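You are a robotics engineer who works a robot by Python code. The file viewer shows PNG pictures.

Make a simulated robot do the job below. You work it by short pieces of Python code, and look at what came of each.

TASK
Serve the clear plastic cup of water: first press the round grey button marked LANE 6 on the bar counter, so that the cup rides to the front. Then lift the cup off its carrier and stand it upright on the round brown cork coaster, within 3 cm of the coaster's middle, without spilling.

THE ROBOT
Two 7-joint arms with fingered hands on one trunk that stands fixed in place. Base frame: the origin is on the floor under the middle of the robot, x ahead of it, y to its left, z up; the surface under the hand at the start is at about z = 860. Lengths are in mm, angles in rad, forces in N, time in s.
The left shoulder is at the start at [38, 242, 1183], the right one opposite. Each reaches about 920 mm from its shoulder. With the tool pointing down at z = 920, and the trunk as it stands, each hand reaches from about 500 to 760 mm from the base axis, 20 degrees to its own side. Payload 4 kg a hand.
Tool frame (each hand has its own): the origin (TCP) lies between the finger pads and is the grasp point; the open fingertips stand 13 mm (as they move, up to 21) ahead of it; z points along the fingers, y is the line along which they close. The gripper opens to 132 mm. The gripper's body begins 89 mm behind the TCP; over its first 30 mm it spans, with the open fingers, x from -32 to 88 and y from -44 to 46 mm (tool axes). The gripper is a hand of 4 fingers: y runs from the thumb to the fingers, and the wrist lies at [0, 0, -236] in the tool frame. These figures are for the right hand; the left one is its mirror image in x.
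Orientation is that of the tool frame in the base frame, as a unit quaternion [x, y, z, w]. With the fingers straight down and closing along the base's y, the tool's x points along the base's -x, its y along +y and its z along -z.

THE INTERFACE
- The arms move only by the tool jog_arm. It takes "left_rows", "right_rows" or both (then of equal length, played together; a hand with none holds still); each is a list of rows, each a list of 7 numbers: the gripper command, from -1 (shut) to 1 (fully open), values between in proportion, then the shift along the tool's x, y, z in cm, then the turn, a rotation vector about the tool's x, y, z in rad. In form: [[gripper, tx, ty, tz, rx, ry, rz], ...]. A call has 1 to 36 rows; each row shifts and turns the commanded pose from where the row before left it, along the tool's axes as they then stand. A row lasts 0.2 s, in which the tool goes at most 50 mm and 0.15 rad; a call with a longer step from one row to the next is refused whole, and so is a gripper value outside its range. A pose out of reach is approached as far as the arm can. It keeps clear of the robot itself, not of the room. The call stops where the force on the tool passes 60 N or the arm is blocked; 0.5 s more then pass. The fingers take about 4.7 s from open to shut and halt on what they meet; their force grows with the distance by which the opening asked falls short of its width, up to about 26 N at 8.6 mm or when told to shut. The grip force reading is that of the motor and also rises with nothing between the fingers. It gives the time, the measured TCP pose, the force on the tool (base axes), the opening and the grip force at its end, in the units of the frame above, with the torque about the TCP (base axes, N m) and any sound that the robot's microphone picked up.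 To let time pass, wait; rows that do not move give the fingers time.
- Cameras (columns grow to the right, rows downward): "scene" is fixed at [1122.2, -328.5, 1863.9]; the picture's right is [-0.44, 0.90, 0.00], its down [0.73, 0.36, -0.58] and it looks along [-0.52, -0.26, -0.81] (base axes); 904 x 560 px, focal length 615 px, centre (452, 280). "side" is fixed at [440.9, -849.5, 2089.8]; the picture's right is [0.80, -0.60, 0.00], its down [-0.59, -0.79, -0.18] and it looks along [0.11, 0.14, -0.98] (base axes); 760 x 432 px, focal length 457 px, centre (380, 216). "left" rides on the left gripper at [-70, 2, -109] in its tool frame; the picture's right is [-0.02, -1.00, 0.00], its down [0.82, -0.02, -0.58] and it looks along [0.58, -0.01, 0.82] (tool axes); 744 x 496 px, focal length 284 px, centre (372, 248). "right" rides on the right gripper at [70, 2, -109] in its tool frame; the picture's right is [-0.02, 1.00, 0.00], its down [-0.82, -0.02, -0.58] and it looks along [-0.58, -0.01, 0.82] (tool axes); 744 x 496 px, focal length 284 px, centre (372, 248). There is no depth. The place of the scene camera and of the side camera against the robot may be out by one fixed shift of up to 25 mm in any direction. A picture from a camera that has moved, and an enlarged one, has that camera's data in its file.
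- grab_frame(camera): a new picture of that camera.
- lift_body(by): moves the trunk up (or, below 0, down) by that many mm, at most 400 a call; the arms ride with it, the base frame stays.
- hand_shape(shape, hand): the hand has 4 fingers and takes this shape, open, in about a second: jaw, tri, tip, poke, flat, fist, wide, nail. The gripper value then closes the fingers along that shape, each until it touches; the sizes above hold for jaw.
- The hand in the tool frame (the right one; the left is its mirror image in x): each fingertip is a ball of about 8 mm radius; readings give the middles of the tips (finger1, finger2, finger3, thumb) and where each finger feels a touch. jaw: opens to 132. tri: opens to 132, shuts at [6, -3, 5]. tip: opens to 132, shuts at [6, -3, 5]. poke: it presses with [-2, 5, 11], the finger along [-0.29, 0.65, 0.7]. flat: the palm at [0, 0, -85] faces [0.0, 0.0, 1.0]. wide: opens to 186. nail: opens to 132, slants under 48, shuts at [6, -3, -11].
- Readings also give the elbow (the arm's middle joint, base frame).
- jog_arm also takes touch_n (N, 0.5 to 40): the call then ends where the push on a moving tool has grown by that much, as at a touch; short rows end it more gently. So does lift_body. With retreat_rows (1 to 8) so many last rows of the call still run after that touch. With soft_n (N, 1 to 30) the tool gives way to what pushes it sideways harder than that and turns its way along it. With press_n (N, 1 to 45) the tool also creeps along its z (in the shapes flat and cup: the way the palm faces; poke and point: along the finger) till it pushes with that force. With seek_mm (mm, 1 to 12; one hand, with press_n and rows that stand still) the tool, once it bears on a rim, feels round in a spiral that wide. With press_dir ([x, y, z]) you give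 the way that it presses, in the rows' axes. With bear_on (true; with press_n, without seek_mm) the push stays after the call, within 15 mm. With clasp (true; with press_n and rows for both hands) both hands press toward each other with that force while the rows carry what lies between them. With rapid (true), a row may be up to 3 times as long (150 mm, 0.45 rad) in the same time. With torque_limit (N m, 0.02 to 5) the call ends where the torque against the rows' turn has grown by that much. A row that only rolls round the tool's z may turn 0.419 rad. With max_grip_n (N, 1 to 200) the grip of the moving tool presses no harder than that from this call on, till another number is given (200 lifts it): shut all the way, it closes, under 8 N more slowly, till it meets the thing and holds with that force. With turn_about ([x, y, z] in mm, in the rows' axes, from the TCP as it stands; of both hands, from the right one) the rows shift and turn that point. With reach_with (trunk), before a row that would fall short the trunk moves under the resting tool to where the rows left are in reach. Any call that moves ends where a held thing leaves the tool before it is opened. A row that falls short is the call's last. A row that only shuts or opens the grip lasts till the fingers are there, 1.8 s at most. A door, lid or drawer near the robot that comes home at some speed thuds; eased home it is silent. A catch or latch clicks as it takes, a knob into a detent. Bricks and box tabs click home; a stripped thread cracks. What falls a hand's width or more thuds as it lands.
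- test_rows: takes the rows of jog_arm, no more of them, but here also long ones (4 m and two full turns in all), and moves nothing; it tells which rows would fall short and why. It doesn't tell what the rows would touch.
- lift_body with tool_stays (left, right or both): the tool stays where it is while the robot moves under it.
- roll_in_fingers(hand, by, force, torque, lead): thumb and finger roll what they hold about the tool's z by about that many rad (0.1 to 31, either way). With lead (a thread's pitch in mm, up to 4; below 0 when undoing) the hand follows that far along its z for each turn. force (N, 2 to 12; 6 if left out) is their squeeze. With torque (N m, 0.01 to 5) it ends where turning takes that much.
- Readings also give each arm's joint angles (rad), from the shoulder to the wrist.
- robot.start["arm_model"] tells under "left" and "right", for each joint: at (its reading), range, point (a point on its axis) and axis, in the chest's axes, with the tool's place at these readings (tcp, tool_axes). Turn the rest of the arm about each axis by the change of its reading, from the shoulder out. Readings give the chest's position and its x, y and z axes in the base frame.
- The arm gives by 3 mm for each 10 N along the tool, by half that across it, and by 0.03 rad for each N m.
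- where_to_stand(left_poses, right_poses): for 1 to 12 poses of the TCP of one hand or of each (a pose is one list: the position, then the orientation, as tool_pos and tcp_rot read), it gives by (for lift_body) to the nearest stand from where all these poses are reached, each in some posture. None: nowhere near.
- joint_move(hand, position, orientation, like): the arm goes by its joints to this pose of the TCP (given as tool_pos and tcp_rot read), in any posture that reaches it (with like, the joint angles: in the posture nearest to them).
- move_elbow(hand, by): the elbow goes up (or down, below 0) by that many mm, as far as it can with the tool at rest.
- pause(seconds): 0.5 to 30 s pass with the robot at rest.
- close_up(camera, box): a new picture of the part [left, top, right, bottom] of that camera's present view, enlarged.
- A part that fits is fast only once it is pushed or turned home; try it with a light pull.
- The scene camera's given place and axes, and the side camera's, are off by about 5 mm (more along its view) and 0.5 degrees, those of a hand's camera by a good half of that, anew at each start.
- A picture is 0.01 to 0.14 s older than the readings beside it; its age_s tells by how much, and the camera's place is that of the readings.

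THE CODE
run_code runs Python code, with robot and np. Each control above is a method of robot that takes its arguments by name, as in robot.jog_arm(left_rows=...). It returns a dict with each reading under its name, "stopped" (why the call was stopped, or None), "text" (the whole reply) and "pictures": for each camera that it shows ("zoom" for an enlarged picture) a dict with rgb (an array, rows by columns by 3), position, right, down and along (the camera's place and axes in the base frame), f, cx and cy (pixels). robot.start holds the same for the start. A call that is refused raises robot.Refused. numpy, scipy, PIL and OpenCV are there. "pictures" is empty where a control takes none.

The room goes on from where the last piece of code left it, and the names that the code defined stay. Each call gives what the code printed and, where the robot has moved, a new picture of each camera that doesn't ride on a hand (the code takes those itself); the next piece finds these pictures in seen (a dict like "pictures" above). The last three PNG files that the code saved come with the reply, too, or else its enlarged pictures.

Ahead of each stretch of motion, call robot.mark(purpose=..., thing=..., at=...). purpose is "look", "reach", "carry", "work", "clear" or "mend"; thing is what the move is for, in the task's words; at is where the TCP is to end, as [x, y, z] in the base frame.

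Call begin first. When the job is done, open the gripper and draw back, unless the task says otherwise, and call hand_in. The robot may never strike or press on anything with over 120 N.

Request:
begin()

```text
The code runs in /workdir/runs/start0.
clock: 0.0
left_tool_pos: [393.2, -74.5, 1104.9]
left_tcp_rot: [0.0, 1.0, 0.0, 0.0]
left_wrist_force: [-0.4, -0.1, -0.4]
left_moment: [0.01, 0.02, -0.01]
left_gripper_width: 132.0
left_gripper_force: 0.1
left_shape: jaw
left_fingertips: [[-18.1, 73.9, 4.2], [18.3, 74.2, 5.0], [18.3, -74.3, 5.2], [-18.8, -73.3, 5.1]]
left_joint angles: [1.826, 0.086, -1.311, 1.679, -1.349, 1.82, 0.075]
left_elbow: [384.8, 243.1, 1254.4]
right_tool_pos: [412.9, -443.1, 1074.5]
right_tcp_rot: [0.001, 1.0, 0.0, 0.0]
right_wrist_force: [0.2, 0.0, 0.0]
right_moment: [0.01, 0.01, -0.02]
right_gripper_width: 132.0
right_gripper_force: 0.1
right_shape: jaw
right_fingertips: [[18.0, 74.1, 5.5], [-19.3, 73.8, 5.2], [-17.9, -74.6, 5.3], [17.5, -74.1, 4.6]]
right_joint angles: [-0.115, 2.164, 0.143, 1.908, -1.031, 1.326, 1.939]
right_elbow: [103.6, -534.4, 1376.2]
trunk travel left (down, up): [-410.0, 345.0]
chest position: [18.6, 0.6, 1182.4]
chest axes: [[0.9976, -0.0004, -0.0694], [0.0004, 1.0, 0.0001], [0.0694, -0.0001, 0.9976]]
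at 0 s; pictures: scene, side
```

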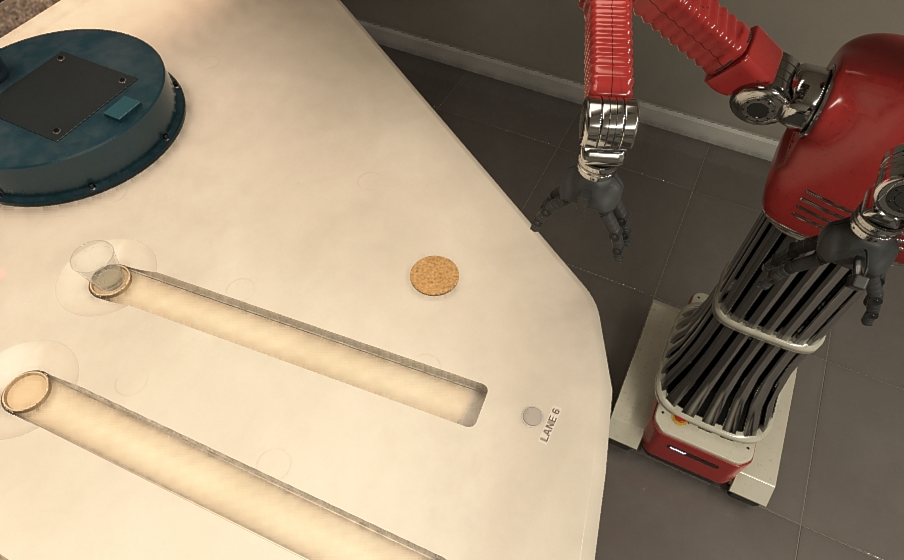

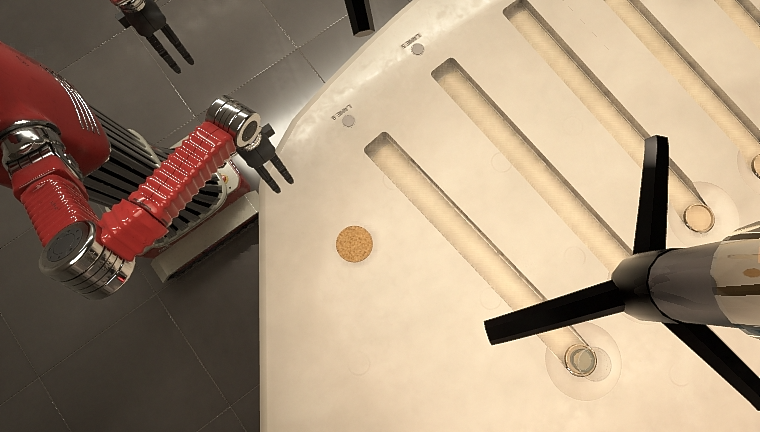

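```python
print(robot.start.keys())
for k,v in robot.start['pictures'].items():
    print(k,{a:b for a,b in v.items() if a!='rgb'})
print(robot.start['arm_model'])
from PIL import Image
def save(p,name):
    Image.fromarray(np.asarray(p['rgb']).astype(np.uint8)).save(name)
z1=robot.close_up(camera='scene',box=[40,210,190,320]); print(z1['text']); save(z1['pictures']['zoom'],'a.png')
z2=robot.close_up(camera='scene',box=[440,360,590,470]); save(z2['pictures']['zoom'],'b.png')
z3=robot.close_up(camera='side',box=[520,310,640,410]); save(z3['pictures']['zoom'],'c.png')
print({a:b for a,b in z1['pictures']['zoom'].items() if a!='rgb'})
```

```text
dict_keys(['stopped', 'text', 'clock', 'left_tool_pos', 'left_tcp_rot', 'left_wrist_force', 'left_moment', 'left_gripper_width', 'left_gripper_force', 'left_shape', 'left_fingertips', 'left_joint angles', 'left_elbow', 'right_tool_pos', 'right_tcp_rot', 'right_wrist_force', 'right_moment', 'right_gripper_width', 'right_gripper_force', 'right_shape', 'right_fingertips', 'right_joint angles', 'right_elbow', 'trunk travel left (down, up)', 'chest position', 'chest axes', 'pictures', 'arm_model'])
scene {'position': array([1122.2, -328.5, 1863.9]), 'right': array([-0.4381,  0.8989,  0.    ]), 'down': array([ 0.73  ,  0.3558, -0.5836]), 'along': array([-0.5246, -0.2557, -0.8121]), 'f': 614.6, 'cx': 452.0, 'cy': 280.0, 'age_s': 0.088}
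right {'position': array([ 344. , -441.7, 1182.1]), 'right': array([2.660e-02, 9.997e-01, 1.000e-04]), 'down': array([ 0.8166, -0.0218,  0.5768]), 'along': array([ 0.5765, -0.0153, -0.8169]), 'f': 284.5, 'cx': 372.0, 'cy': 248.0, 'age_s': 0.089}
left {'position': array([ 462.1,  -71.6, 1213.4]), 'right': array([ 0.0261, -0.9997,  0.0023]), 'down': array([-0.816 , -0.0201,  0.5777]), 'along': array([-0.5775, -0.017 , -0.8162]), 'f': 284.5, 'cx': 372.0, 'cy': 248.0, 'age_s': 0.083}
side {'position': array([ 440.9, -849.5, 2089.8]), 'right': array([ 0.8001, -0.5999,  0.    ]), 'down': array([-0.5904, -0.7875, -0.1766]), 'along': array([ 0.1059,  0.1413, -0.9843]), 'f': 456.6, 'cx': 380.0, 'cy': 216.0, 'age_s': 0.091}
{'left': {'at': [1.82544, 0.08465, -1.31092, 1.67901, -1.35001, 1.81951, 0.07557], 'range': [[-1.15192, 2.96706], [-0.40143, 2.56563], [-2.56563, 2.56563], [0.03491, 2.51327], [-2.86234, 2.86234], [-2.00713, 2.00713], [-3.00197, 3.00197]], 'point': [[19.0, 170.5, 1.4], [19.0, 242.5, 1.4], [121.2, 251.4, 28.2], [360.3, 242.7, 98.8], [380.5, 141.1, 132.5], [360.5, -73.4, 185.9], [364.3, -73.4, 131.0]], 'axis': [[0.0, -1.0, 0.0001], [-0.2527, 0.0001, 0.9675], [-0.9641, -0.0846, -0.2518], [0.2652, -0.256, -0.9296], [0.09, 0.9665, -0.2405], [0.9948, -0.0755, 0.069], [-0.0692, -0.0001, 0.9976]], 'slides': [False, False, False, False, False, False, False], 'tcp': [376.9, -73.4, -49.9], 'tool_axes': [[-0.9976, 0.0, -0.0692], [0.0, 1.0, 0.0001], [0.0692, 0.0001, -0.9976]]}, 'right': {'at': [-0.11502, 2.16456, 0.14312, 1.90695, -1.03132, 1.32593, 1.93889], 'range': [[-1.15192, 2.96706], [-0.40143, 2.56563], [-2.56563, 2.56563], [0.03491, 2.51327], [-2.86234, 2.86234], [-2.00713, 2.00713], [-3.00197, 3.00197]], 'point': [[19.0, -170.4, 1.5], [19.0, -242.3, 1.5], [25.7, -330.2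, 60.4], [72.3, -532.9, 198.2], [180.4, -519.8, 195.7], [384.5, -442.4, 156.0], [388.4, -442.4, 101.1]], 'axis': [[0.0, -1.0, 0.0001], [-0.9935, 0.0, 0.114], [0.0638, -0.8288, 0.5559], [-0.0482, 0.5539, 0.8312], [0.92, 0.3487, -0.179], [-0.3585, 0.9332, -0.0246], [0.0693, 0.0003, -0.9976]], 'slides': [False, False, False, False, False, False, False], 'tcp': [400.9, -442.3, -79.8], 'tool_axes': [[-0.9976, 0.0005, -0.0693], [0.0005, 1.0, 0.0003], [0.0693, 0.0003, -0.9976]]}}
5.09 times; it has an f, cx and cy of its own
{'position': array([1122.2, -328.5, 1863.9]), 'right': array([-0.4381,  0.8989,  0.    ]), 'down': array([ 0.73  ,  0.3558, -0.5836]), 'along': array([-0.5246, -0.2557, -0.8121]), 'f': 3128.7, 'cx': 2167.6, 'cy': 356.4, 'age_s': 0.088}
at 0 s; pictures: a.png, b.png, c.png
```

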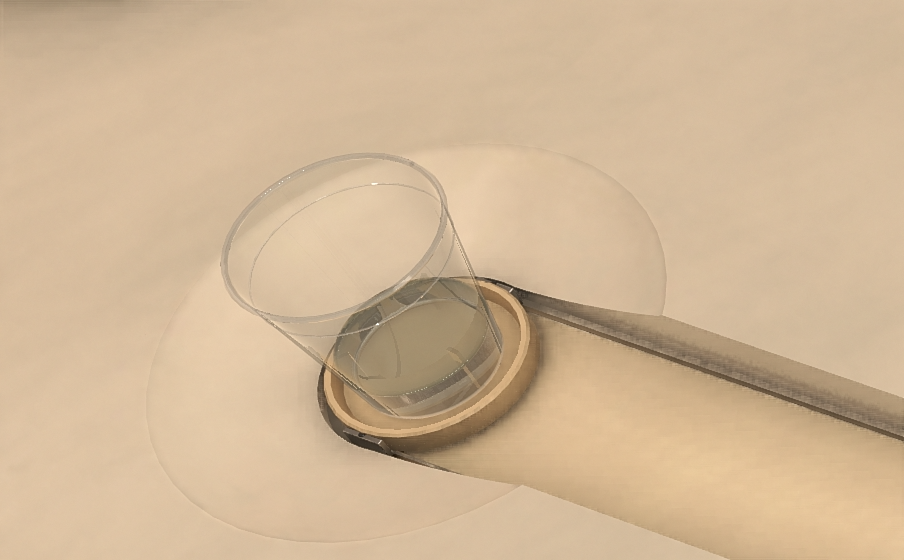

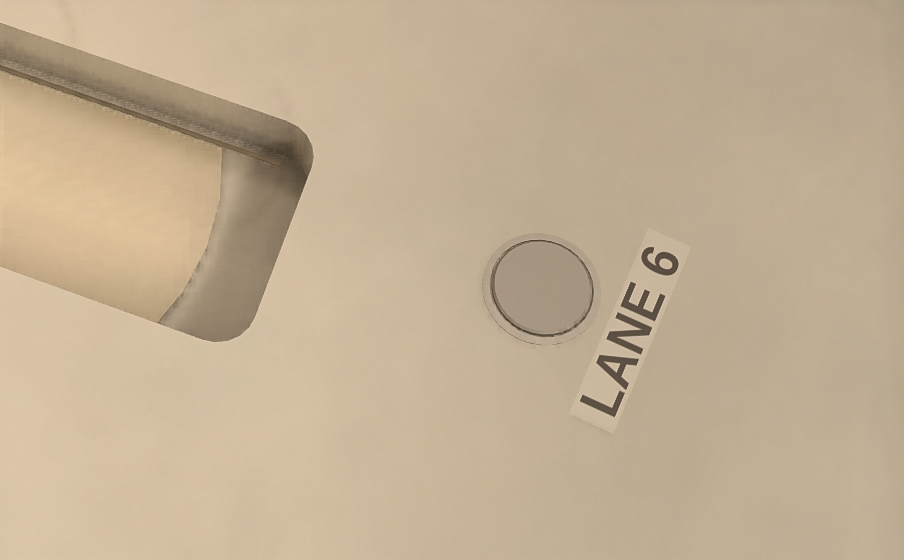

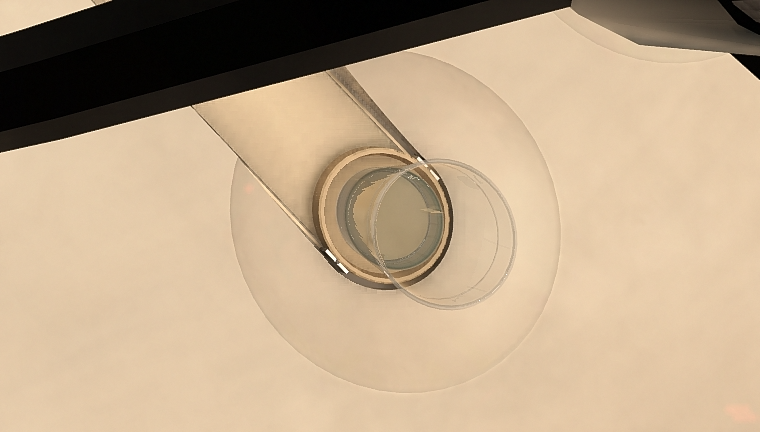

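```python
save(robot.start['pictures']['right'],'a.png'); save(robot.start['pictures']['left'],'b.png')
z4=robot.close_up(camera='side',box=[300,85,420,175]); save(z4['pictures']['zoom'],'c.png')
def ray(p,u,v):
    d=np.array(p['along'])+np.array(p['right'])*(u-p['cx'])/p['f']+np.array(p['down'])*(v-p['cy'])/p['f']
    return np.array(p['position'],float),d/np.linalg.norm(d)
def onz(p,u,v,z):
    o,d=ray(p,u,v); return o+d*(z-o[2])/d[2]
def tri(*obs):
    A=np.zeros((3,3));b=np.zeros(3)
    rs=[ray(*x) for x in obs]
    for o,d in rs:
        M=np.eye(3)-np.outer(d,d);A+=M;b+=M@o
    X=np.linalg.solve(A,b)
    return X,[np.linalg.norm(np.cross(X-o,d)) for o,d in rs]
def proj(p,X):
    q=np.array(X,float)-p['position']
    return np.stack([p['cx']+p['f']*(q@p['right'])/(q@p['along']),p['cy']+p['f']*(q@p['down'])/(q@p['along'])],-1)
np.set_printoptions(precision=3,suppress=True)
S=robot.start['pictures']['scene'];D=robot.start['pictures']['side']
print('button',tri((S,532.5,416),(D,348.5,121)))
print('coaster',tri((S,434.5,275),(D,354.5,244)))
Z1=z1['pictures']['zoom'];Z3=z3['pictures']['zoom'];Z2=z2['pictures']['zoom'];Z4=z4['pictures']['zoom']
print('cup rim',tri((Z1,334,237),(Z3,443,234)))
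print('carrier',tri((Z1,427,357),(Z3,382,216)))
```

```text
button (array([ 668.141, -393.503,  845.742]), [np.float64(1.167596035768506), np.float64(1.1675960357683692)])
coaster (array([ 470.572, -689.069,  845.66 ]), [np.float64(2.7592190635841862), np.float64(2.7592190635843012)])
cup rim (array([  766.803, -1295.121,   909.378]), [np.float64(4.200053050878623), np.float64(4.200053050878421)])
carrier (array([  766.483, -1295.419,   829.114]), [np.float64(3.9548614201511048), np.float64(3.9548614201511976)])
at 0 s; pictures: a.png, b.png, c.png
```

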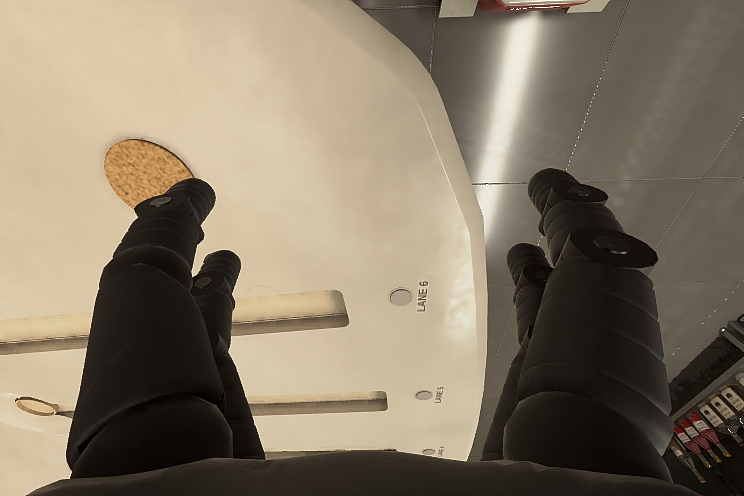

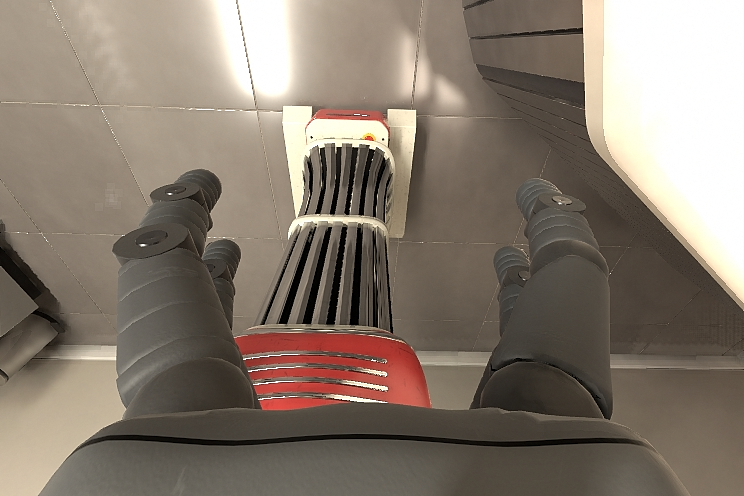

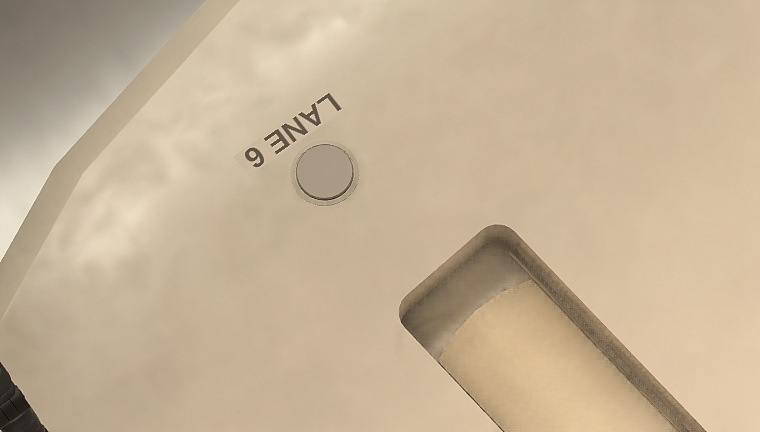

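```python
from scipy.spatial.transform import Rotation as Rot
from PIL import ImageDraw
st=robot.start
def tips(r,h):
    R=Rot.from_quat(r[h+'_tcp_rot']).as_matrix()
    return np.array(r[h+'_tool_pos'])+np.array(r[h+'_fingertips'])@R.T
def overlay(p,pts,name,r=3):
    im=Image.fromarray(np.asarray(p['rgb']).astype(np.uint8));d=ImageDraw.Draw(im)
    for X in pts:
        u,v=proj(p,X); d.ellipse([u-r,v-r,u+r,v+r],outline=(0,255,0))
    im.save(name)
def bright(p,g=0.6):
    q=dict(p);q['rgb']=(255*(np.asarray(p['rgb'])/255.)**g).astype(np.uint8);return q
TR=tips(st,'right');TL=tips(st,'left');print(TR,TL)
Za=robot.close_up(camera='scene',box=[500,170,660,270])['pictures']['zoom']
Zb=robot.close_up(camera='side',box=[220,130,340,200])['pictures']['zoom']
Zc=robot.close_up(camera='side',box=[120,10,240,80])['pictures']['zoom']
overlay(bright(Za),TR,'a.png');overlay(bright(Zb),TR,'b.png');overlay(bright(Zc),TL,'c.png')
print(proj(Za,TR),proj(Zb,TR),proj(Zc,TL))
```

```text
[[ 395.048 -368.964 1069.   ]
 [ 432.348 -369.339 1069.3  ]
 [ 430.651 -517.736 1069.2  ]
 [ 395.252 -517.165 1069.9  ]] [[ 411.3   -0.6 1100.7]
 [ 374.9   -0.3 1099.9]
 [ 374.9 -148.8 1099.7]
 [ 412.  -147.8 1099.8]]
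[[671.398 346.232]
 [633.134 432.046]
 [167.977 262.993]
 [212.104 185.428]] [[139.645  79.285]
 [221.599  23.527]
 [441.22  329.58 ]
 [361.69  383.494]] [[237.167  40.373]
 [157.404  92.389]
 [364.35  378.441]
 [445.533 321.985]]
at 0 s; pictures: a.png, b.png, c.png
```

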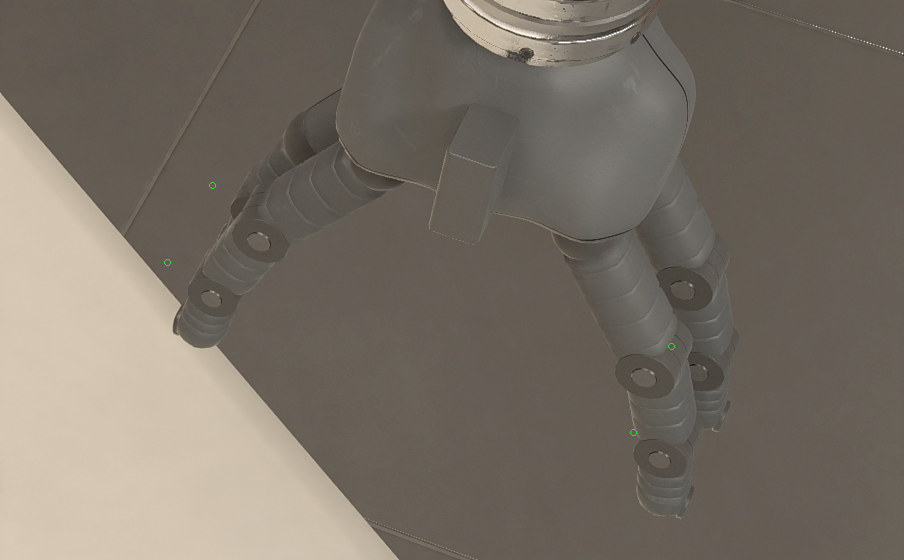

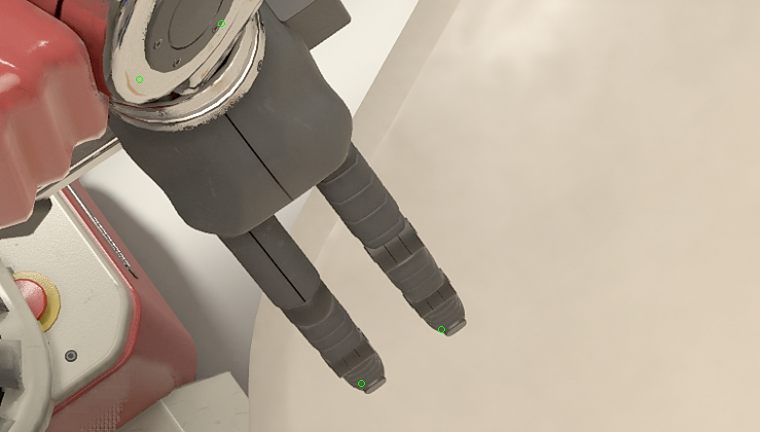

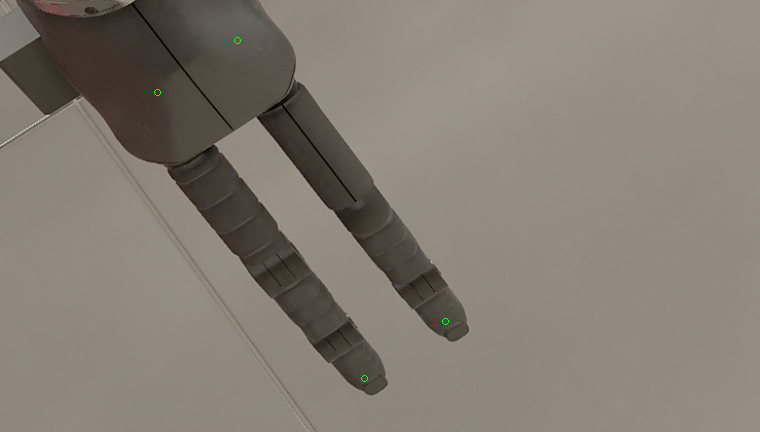

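```python
R0=robot.start['pictures']['right']
Zr1=robot.close_up(camera='right',box=[310,262,434,345])['pictures']['zoom']
Zr2=robot.close_up(camera='right',box=[80,125,230,225])['pictures']['zoom']
Zs2=robot.close_up(camera='scene',box=[360,230,510,323])['pictures']['zoom']
Zd2=robot.close_up(camera='side',box=[291,208,418,280])['pictures']['zoom']
save(Zr1,'a.png');save(Zr2,'b.png');save(Zs2,'c.png')
for z in (850,860,865,870):
    print(z,onz(R0,400.5,297,z),onz(D,348.5,121,z))
```

```text
850 [ 677.147 -404.169  850.   ] [ 667.964 -396.09   850.   ]
860 [ 667.116 -405.299  860.   ] [ 666.133 -399.747  860.   ]
865 [ 662.1   -405.864  865.   ] [ 665.217 -401.576  865.   ]
870 [ 657.084 -406.429  870.   ] [ 664.301 -403.404  870.   ]
at 0 s; pictures: a.png, b.png, c.png
```

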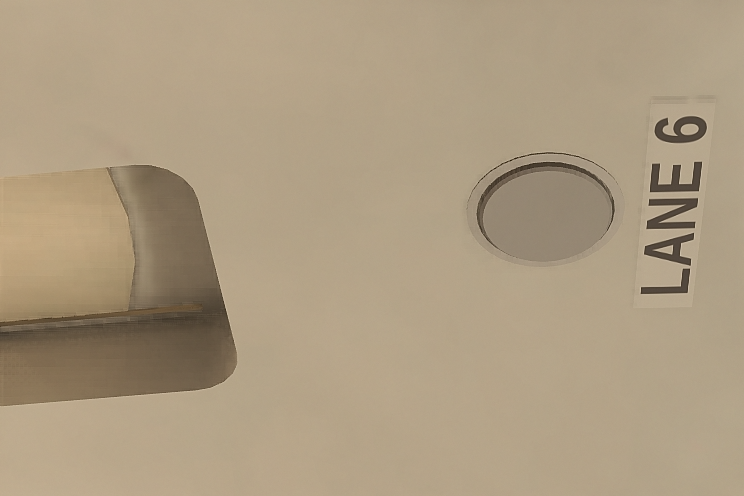

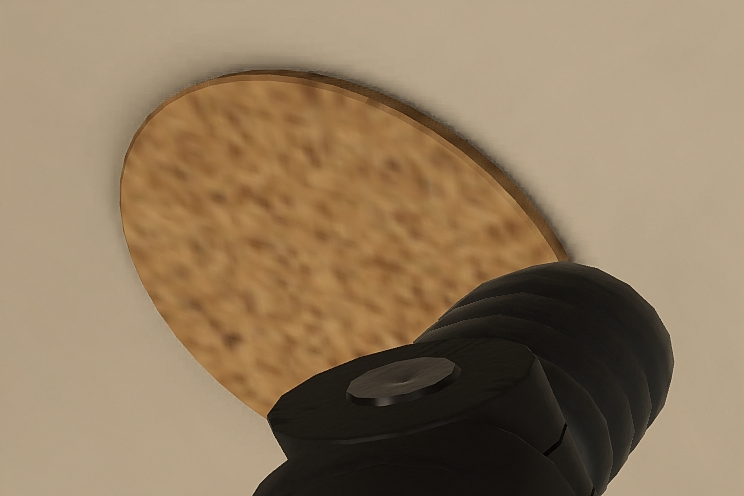

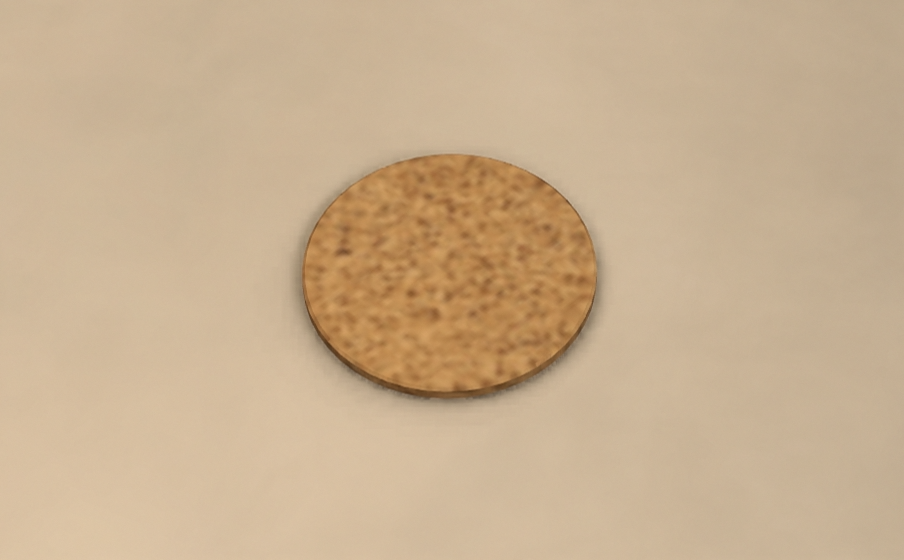

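```python
print('button',tri((Zr1,547,215),(Z4,324.5,171)))
print([onz(Zr1,547,215,z) for z in (860,863)])
def fitcircle(P):
    P=np.array(P)[:,:2];A=np.c_[2*P,np.ones(len(P))];s=np.linalg.lstsq(A,(P**2).sum(1),rcond=None)[0]
    r=np.sqrt(s[2]+s[0]**2+s[1]**2);return s[:2],r,np.std(np.linalg.norm(P-s[:2],axis=1))
co_r=[(121,200),(135,135),(185,90),(260,76),(340,88),(430,130),(510,195),(555,255),(140,275),(185,348),(262,413)]
co_s=[(304,272),(450,154),(597,270),(450,391)]
for z in (860,865): print(z,fitcircle([onz(Zr2,u,v,z) for u,v in co_r]), onz(D,354.5,244,z))
print(fitcircle([onz(Zs2,u,v,847) for u,v in co_s]))
print('lane',[onz(Zr1,u,v,860) for u,v in [(0,177),(130,165),(200,205),(236,350),(200,390),(0,406)]])
def Rtool(yaw=0,pitch=0,roll=0):
    # pitch>0: fingers lean toward +x (before yaw); roll about the base x before yaw
    return Rot.from_euler('z',yaw,degrees=True)*Rot.from_euler('y',-pitch,degrees=True)*Rot.from_euler('x',roll,degrees=True)*Rot.from_quat([0,1,0,0])
def pose(p,R): return [float(x) for x in p]+[float(x) for x in R.as_quat()]
for name,ps in {'btn':[pose([666,-404,872],Rtool())],
   'btn roll':[pose([666,-404,872],Rtool(0,0,-35))],
   'cup':[pose([680,-530,905],Rtool(-25))],'cup10':[pose([680,-530,905],Rtool(-25,10))],
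   'cupup':[pose([680,-530,970],Rtool(-25))],
   'co':[pose([470,-695,935],Rtool(-25))]}.items():
    print(name,robot.where_to_stand(right_poses=ps)['text'])
print(Rtool(0,0,-35).apply([-0.29,0.65,0.7]))
```

```text
button (array([ 664.969, -402.793,  865.569]), [np.float64(1.993491618958389), np.float64(1.9934916189584653)])
[array([ 669.304, -403.998,  860.   ]), array([ 666.275, -404.35 ,  863.   ])]
860 (array([ 471.192, -707.332]), np.float64(51.169993931379494), np.float64(0.23794376917350288)) [ 471.81  -693.155  860.   ]
865 (array([ 469.218, -703.209]), np.float64(50.37567549095625), np.float64(0.23425013723974195)) [ 471.684 -693.791  865.   ]
(array([ 468.979, -686.227]), np.float64(49.912946851499115), np.float64(0.05323391361076178))
lane [array([ 651.682, -546.643,  860.   ]), array([ 648.336, -512.388,  860.   ]), array([ 663.177, -495.515,  860.   ]), array([ 720.375, -490.183,  860.   ]), array([ 737.308, -501.825,  860.   ]), array([ 742.836, -560.622,  860.   ])]
btn by: -200.0
btn roll by: -300.0
cup by: None
cup10 by: -200.0
cupup by: None
co by: -100.0
[ 0.29   0.131 -0.946]
at 0 s; pictures: scene, side
```

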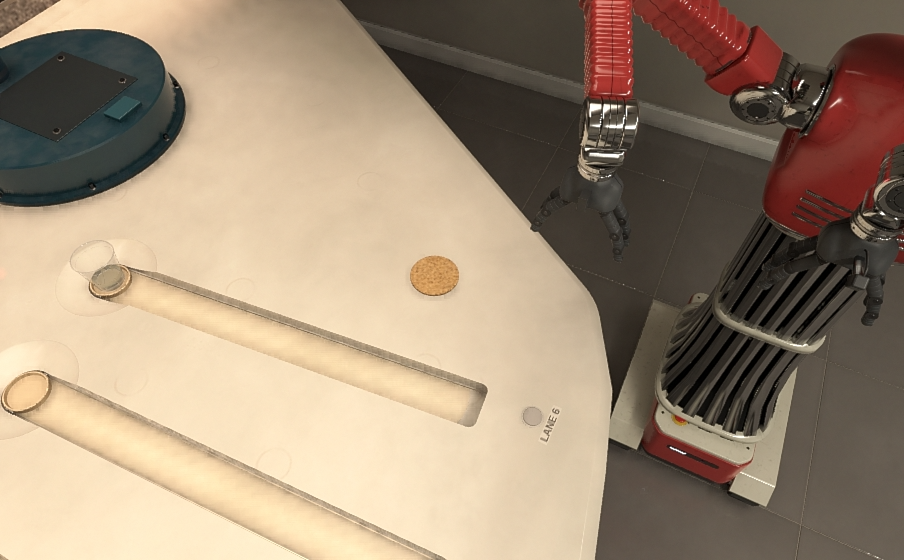

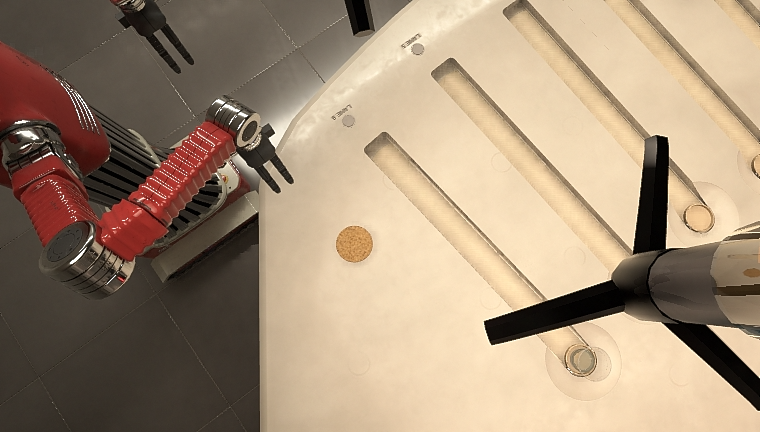

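```python
robot.mark(purpose='reach',thing='round grey button marked LANE 6',at=[666,-404,872])
r=robot.hand_shape(shape='poke',hand='right');print(r['text'])
Za2=robot.close_up(camera='scene',box=[500,170,660,270])['pictures']['zoom']
Zb2=robot.close_up(camera='side',box=[220,130,340,200])['pictures']['zoom']
g=robot.grab_frame(camera='right')
save(bright(Za2),'a.png');save(bright(Zb2),'b.png');save(bright(g['pictures']['right']),'c.png')
```

```text
clock: 1.6
left_tool_pos: [393.2, -75.0, 1104.6]
left_tcp_rot: [0.0, 1.0, 0.0, 0.0]
left_wrist_force: [0.5, 0.1, 0.8]
left_moment: [-0.01, -0.01, 0.02]
left_gripper_width: 132.0
left_gripper_force: 0.1
left_shape: jaw
left_fingertips: [[-18.1, 73.9, 4.2], [18.3, 74.2, 5.0], [18.3, -74.3, 5.2], [-18.8, -73.3, 5.1]]
left_joint angles: [1.826, 0.084, -1.311, 1.677, -1.351, 1.819, 0.075]
left_elbow: [384.8, 243.1, 1254.4]
right_tool_pos: [412.9, -443.6, 1074.2]
right_tcp_rot: [0.0, 1.0, 0.0, -0.001]
right_wrist_force: [0.1, 0.2, 0.0]
right_moment: [0.01, -0.02, -0.04]
right_gripper_width: 0.0
right_gripper_force: 0.1
right_shape: poke
right_fingertips: [[17.9, 10.9, -28.0], [-17.9, 10.7, -30.9], [-18.2, -10.0, -31.0], [0.2, 0.2, 3.7]]
right_joint angles: [-0.115, 2.164, 0.141, 1.906, -1.031, 1.326, 1.937]
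right_elbow: [104.3, -534.0, 1372.3]
trunk travel left (down, up): [-410.0, 345.0]
chest position: [18.6, 0.6, 1182.4]
chest axes: [[0.9976, -0.0004, -0.0694], [0.0004, 1.0, 0.0001], [0.0694, -0.0001, 0.9976]]
at 2 s; pictures: scene, side, a.png, b.png, c.png
```

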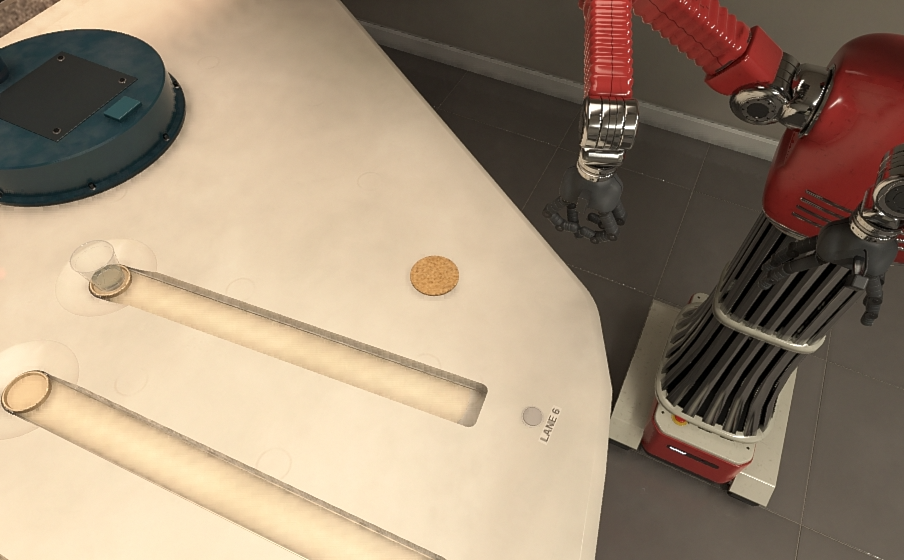

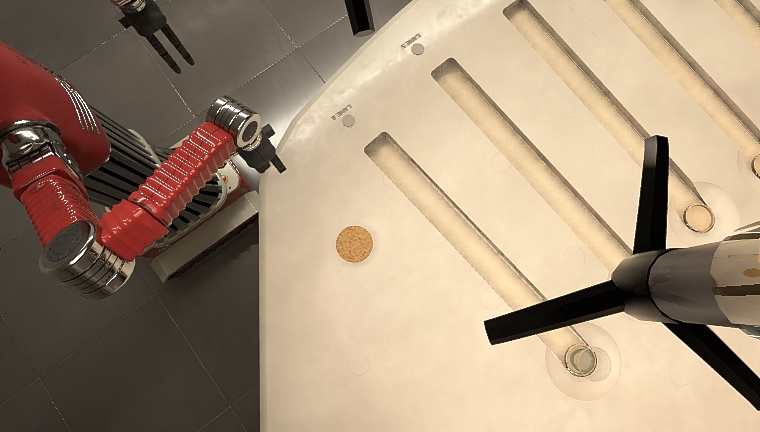

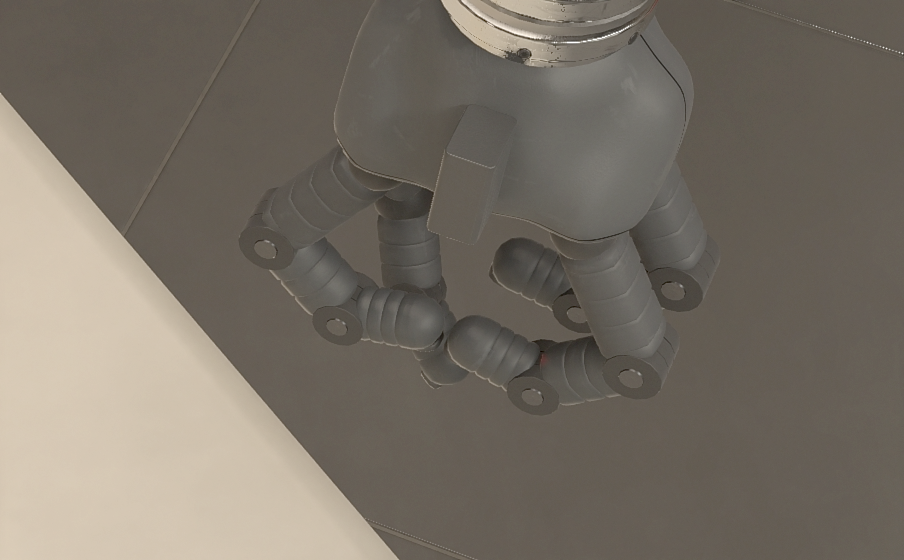

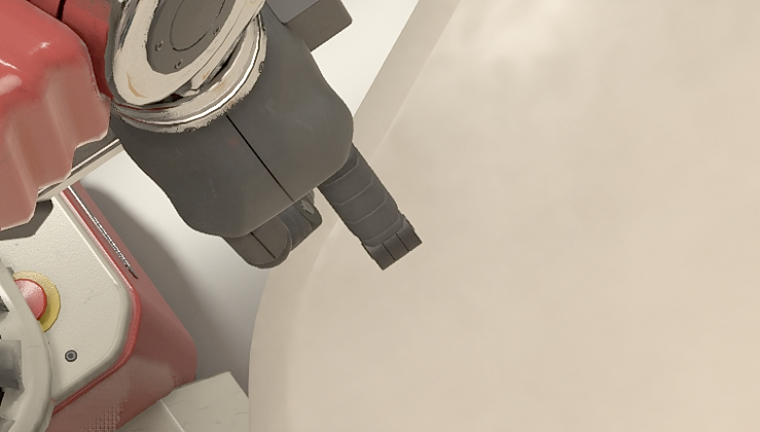

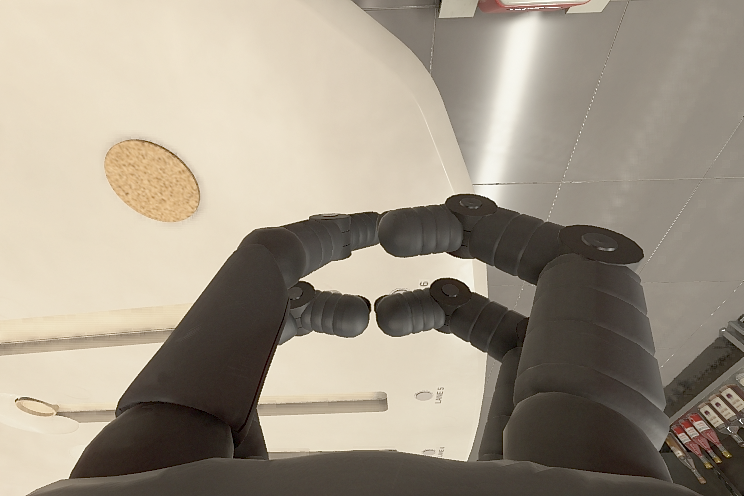

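```python
from scipy.optimize import least_squares
Y1=robot.close_up(camera='scene',box=[32,230,182,323])['pictures']['zoom']
Y3=robot.close_up(camera='side',box=[520,324,646,396])['pictures']['zoom']
def fit3(obs,x0):
    def res(x):
        out=[]
        for p,pts in obs:
            for u,v in pts:
                out.append(np.linalg.norm(onz(p,u,v,x[2])[:2]-x[:2])-x[3])
        return out
    s=least_squares(res,x0);return s.x,np.std(s.fun)
rim1=[(221,262),(240,213),(290,173),(365,153),(420,166),(447,205),(425,262),(370,303),(292,322),(240,303)]
rim3=[(370,234),(443,159),(517,234),(443,309)]
dish1=[(147,410),(170,325),(480,144),(600,175),(666,280),(335,542),(200,500),(470,513)]
dish3=[(230,215),(561,228),(405,393),(500,95),(290,340)]
car1=[(324,385),(385,437),(470,415),(530,335),(510,291),(470,278)]
car3=[(319,210),(380,282),(447,220),(382,152)]
wat1=[(250,287),(275,232),(375,184),(430,193),(310,335),(440,272)]
for n,a,b,z in (('rim',rim1,rim3,909),('dish',dish1,dish3,845),('car',car1,car3,829)):
    print(n,fit3([(Z1,a),(Z3,b)],[766,-1295,z,50]))
    for zz in (z-10,z,z+10):
        print('   ',zz,fitcircle([onz(Z1,u,v,zz) for u,v in a]),fitcircle([onz(Z3,u,v,zz) for u,v in b]))
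for zz in (880,890,900): print(zz,fitcircle([onz(Z1,u,v,zz) for u,v in wat1]))
im=Image.fromarray(Y1['rgb']).crop((200,30,640,430)).resize((1100,1000),Image.LANCZOS);im.save('a.png')
im=Image.fromarray(Y3['rgb']).crop((240,90,580,370)).resize((1020,840),Image.LANCZOS);im.save('b.png')
Zr3=robot.close_up(camera='right',box=[80,130,230,230])['pictures']['zoom'];save(Zr3,'c.png')
```

```text
rim (array([  765.991, -1293.197,   909.331,    41.533]), np.float64(3.0502881066931105))
    899 (array([  760.274, -1301.708]), np.float64(41.75407487920706), np.float64(0.3310791057364274)) (array([  773.208, -1302.469]), np.float64(42.24462162686997), np.float64(0.36207315432685017))
    909 (array([  764.024, -1291.622]), np.float64(41.32134532303136), np.float64(0.3276478786068379)) (array([  770.418, -1298.665]), np.float64(41.88986329948342), np.float64(0.35903256687027835))
    919 (array([  767.775, -1281.535]), np.float64(40.888615766756224), np.float64(0.324216651477207)) (array([  767.627, -1294.861]), np.float64(41.535104972094686), np.float64(0.3559919794137219))
dish (array([  767.592, -1290.36 ,   848.985,    99.144]), np.float64(3.787230942837006))
    835 (array([  760.89 , -1299.985]), np.float64(99.74261428745578), np.float64(0.8466294146764131)) (array([  774.132, -1302.223]), np.float64(100.91023463571419), np.float64(0.6926677884189674))
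    845 (array([  764.402, -1290.543]), np.float64(98.77320409903308), np.float64(0.8384009239126963)) (array([  771.477, -1298.615]), np.float64(100.10604086270375), np.float64(0.6871476434681669))
    855 (array([  767.913, -1281.101]), np.float64(97.80379391060123), np.float64(0.8301724331489541)) (array([  768.821, -1295.007]), np.float64(99.30184708971593), np.float64(0.6816274985174859))
car (array([  765.677, -1295.101,   829.285,    40.206]), np.float64(3.3215811670363906))
    819 (array([  760.364, -1301.121]), np.float64(40.421213015691755), np.float64(0.24222317852970537)) (array([  772.194, -1302.951]), np.float64(39.2280424671101), np.float64(0.3243422106237247))
    829 (array([  763.827, -1291.813]), np.float64(40.03437013102161), np.float64(0.23990503154406492)) (array([  769.587, -1299.383]), np.float64(38.91935469195663), np.float64(0.32178994267741623))
    839 (array([  767.29 , -1282.505]), np.float64(39.64752724640873), np.float64(0.2375868845584208)) (array([  766.98 , -1295.814]), np.float64(38.61066691681004), np.float64(0.31923767473102427))
880 (array([  758.461, -1305.808]), np.float64(37.95015455597819), np.float64(0.34843905644802436))
890 (array([  762.158, -1295.875]), np.float64(37.564443055250564), np.float64(0.3448976492272533))
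900 (array([  765.855, -1285.942]), np.float64(37.17873155456102), np.float64(0.34135624200654296))
at 2 s; pictures: a.png, b.png, c.png
```

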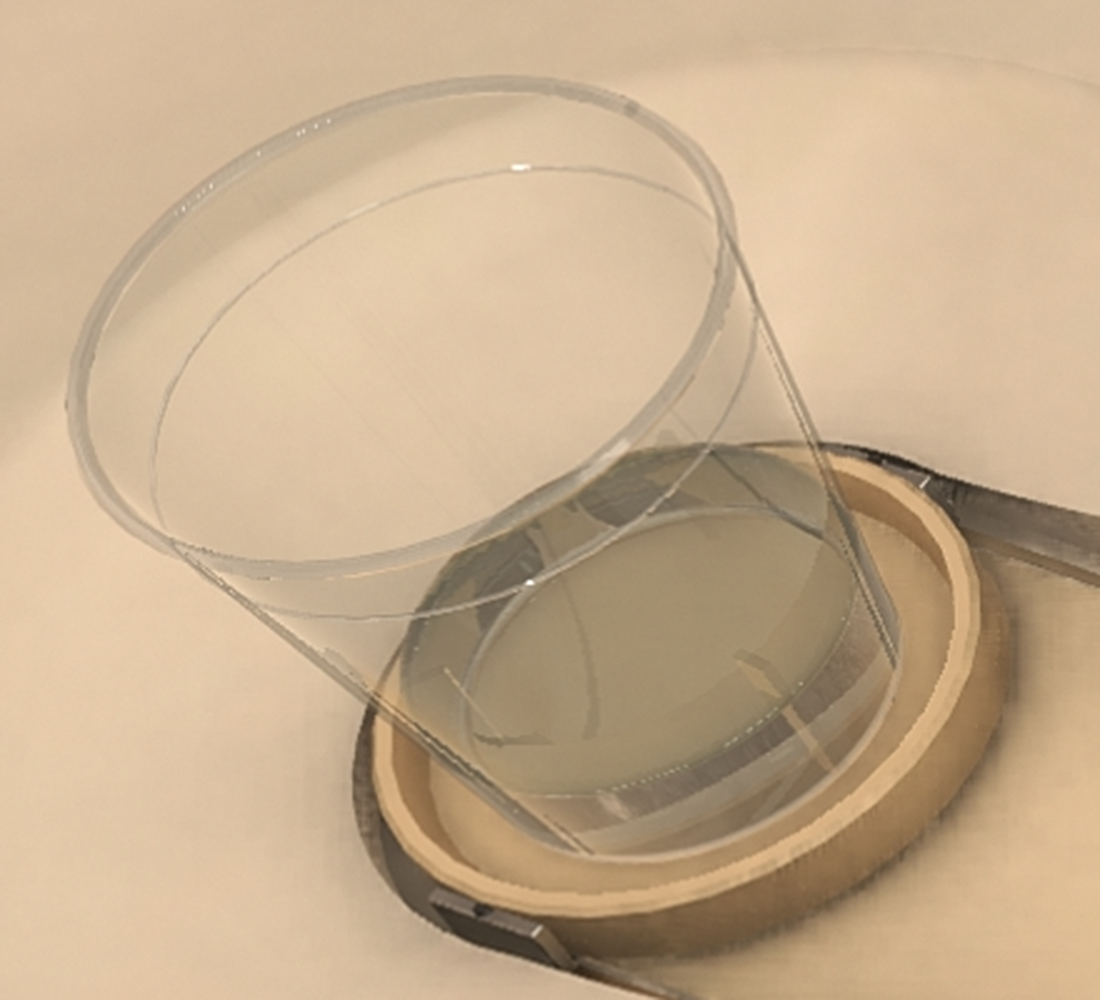

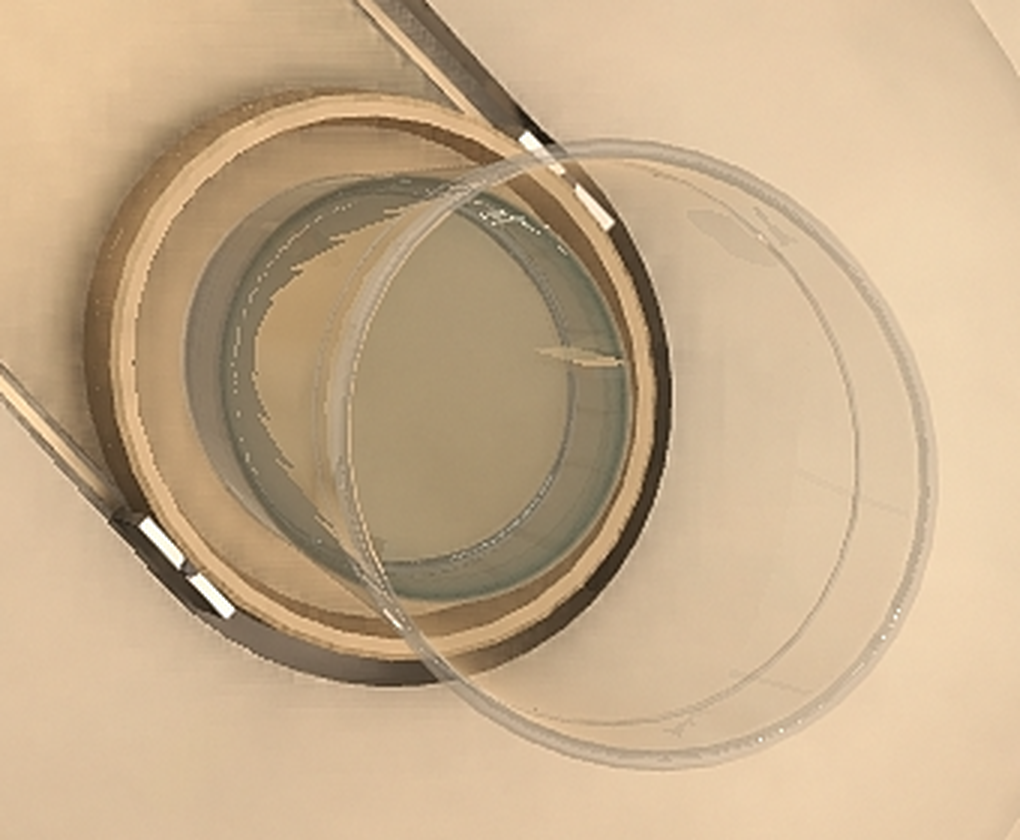

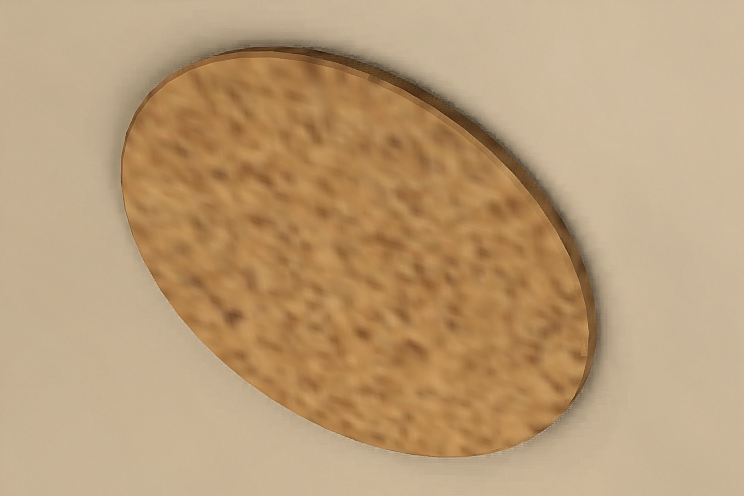

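```python
from scipy.spatial.transform import Slerp
last=r
def cur(r=None):
    r=r or last
    return np.array(r['right_tool_pos'],float),Rot.from_quat(r['right_tcp_rot'])
def torows(p0,R0_,poses,grip):
    rows=[];p,R=p0,R0_
    gs=grip if hasattr(grip,'__len__') else [grip]*len(poses)
    for (q,Q),g in zip(poses,gs):
        t=R.inv().apply(np.array(q)-p)/10;w=(R.inv()*Q).as_rotvec()
        rows.append([float(g)]+[float(x) for x in t]+[float(x) for x in w]);p,R=np.array(q,float),Q
    return rows
def bez(P,s):
    P=[np.array(p,float) for p in P]
    while len(P)>1: P=[a*(1-s)+b*s for a,b in zip(P[:-1],P[1:])]
    return P[0]
def path(P,Ra,Rb,n,ease=True):
    sl=Slerp([0,1],Rot.concatenate([Ra,Rb]))
    ss=np.linspace(0,1,400);pts=np.array([bez(P,s) for s in ss]);L=np.r_[0,np.cumsum(np.linalg.norm(np.diff(pts,axis=0),axis=1))]
    out=[]
    for i in range(1,n+1):
        t=i/n;e=(1-np.cos(np.pi*t))/2 if ease else t
        s=np.interp(e*L[-1],L,ss) if L[-1]>1e-6 else e
        out.append((bez(P,s),sl(min(e,1))))
    return out
p0,Rc=cur()
Rp=Rtool(-15,18)
B=np.array([666.,-404,863])
tipc=np.array([0.2,0.2,3.7])
hover=B+[0,0,8+35]-Rp.apply(tipc)
rows=torows(p0,Rc,path([p0,p0+[120,18,-20],hover+[0,0,70],hover],Rc,Rp,14),1)
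print(hover,np.round(np.array(rows),2))
print(robot.test_rows(right_rows=rows+torows(hover,Rp,[(hover-[0,0,45],Rp)],1))['text'])
for th in (35,45):
    Rg=Rtool(-25,th)
    seq=[(hover,Rp),([650,-440,990],Rp),([640,-515,975],Rg),([696,-545,897],Rg),([696,-545,975],Rg),([470,-703,975],Rtool(-45,th)),([470,-703,925],Rtool(-45,th))]
    print(th,robot.test_rows(right_rows=torows(p0,Rc,seq,1))['text'])
```

```text
[ 665.028 -403.946  909.581] [[ 1.   -0.39  0.06  0.07  0.   -0.    0.  ]
 [ 1.   -1.15  0.18  0.22  0.   -0.01  0.01]
 [ 1.   -1.84  0.3   0.44  0.   -0.02  0.02]
 [ 1.   -2.39  0.44  0.74  0.   -0.02  0.02]
 [ 1.   -2.77  0.59  1.1   0.   -0.03  0.02]
 [ 1.   -2.95  0.73  1.51  0.   -0.03  0.03]
 [ 1.   -2.9   0.84  1.91  0.   -0.03  0.03]
 [ 1.   -2.63  0.89  2.24  0.   -0.03  0.03]
 [ 1.   -2.16  0.87  2.46  0.   -0.03  0.03]
 [ 1.   -1.52  0.76  2.52  0.   -0.03  0.02]
 [ 1.   -0.8   0.55  2.34  0.   -0.02  0.02]
 [ 1.   -0.16  0.29  1.88  0.   -0.02  0.02]
 [ 1.    0.17  0.08  1.17  0.   -0.01  0.01]
 [ 1.    0.11  0.01  0.39  0.   -0.    0.  ]]
every row is in reach
right fingertips at the last pose, as now bent (base frame): [[643.0, -385.0, 888.0], [676.0, -395.0, 901.0], [670.0, -414.0, 901.0], [666.0, -404.0, 862.0]]
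35 every row is in reach
right fingertips at the last pose, as now bent (base frame): [[456.0, -672.0, 939.0], [475.0, -692.0, 961.0], [461.0, -707.0, 961.0], [471.0, -703.0, 922.0]]
45 every row is in reach
right fingertips at the last pose, as now bent (base frame): [[455.0, -670.0, 934.0], [471.0, -688.0, 960.0], [457.0, -702.0, 960.0], [471.0, -704.0, 922.0]]
at 2 s; pictures: scene, side
```

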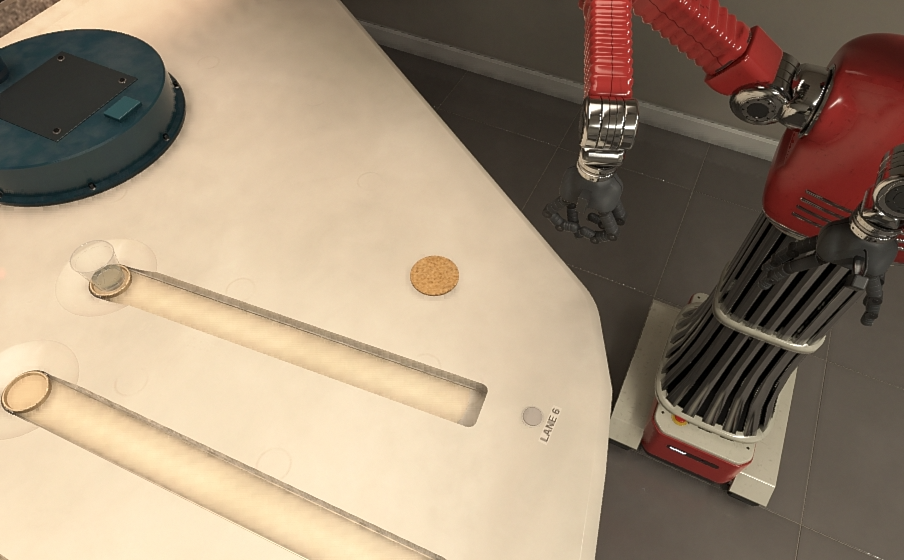

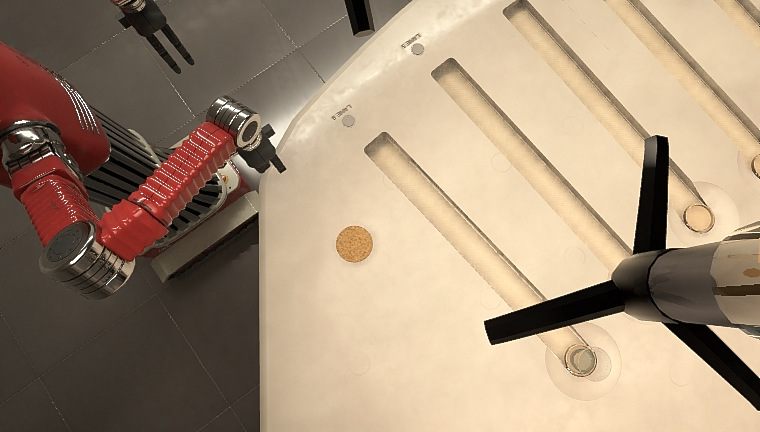

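```python
def show(r):
    print('stopped:',r['stopped'])
    print('\n'.join(l for l in r['text'].split('\n') if not l.startswith('left_') and not l.startswith('chest axes')))
robot.mark(purpose='reach',thing='round grey button marked LANE 6',at=[float(x) for x in hover])
last=robot.jog_arm(right_rows=rows);show(last)
R1=robot.grab_frame(camera='right')['pictures']['right']
overlay(R1,[B],'a.png')
u,v=proj(R1,B);print(u,v)
Zr4=robot.close_up(camera='right',box=[int(u-90),int(v-60),int(u+90),int(v+60)])['pictures']['zoom'];overlay(Zr4,[B],'b.png')
```

```text
stopped: None
clock: 5.0
right_tool_pos: [665.0, -403.3, 909.9]
right_tcp_rot: [0.132, 0.979, -0.02, 0.156]
right_wrist_force: [-0.2, 0.5, -0.3]
right_moment: [-0.07, -0.01, 0.0]
right_gripper_width: 0.0
right_gripper_force: 0.0
right_shape: poke
right_fingertips: [[17.8, 10.7, -33.0], [-18.1, 10.0, -33.0], [-18.4, -10.9, -33.0], [-0.3, -0.6, 6.6]]
right_joint angles: [-1.023, 2.508, 0.504, 1.321, -1.145, 0.75, 2.265]
right_elbow: [309.9, -438.9, 1294.5]
right joints allow a turn about the tool's z of: [0.698, -5.236]
trunk travel left (down, up): [-410.0, 345.0]
chest position: [18.6, -0.5, 1180.9]
372.14647394790575 173.0681442671338
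at 5 s; pictures: scene, side, a.png, b.png
```

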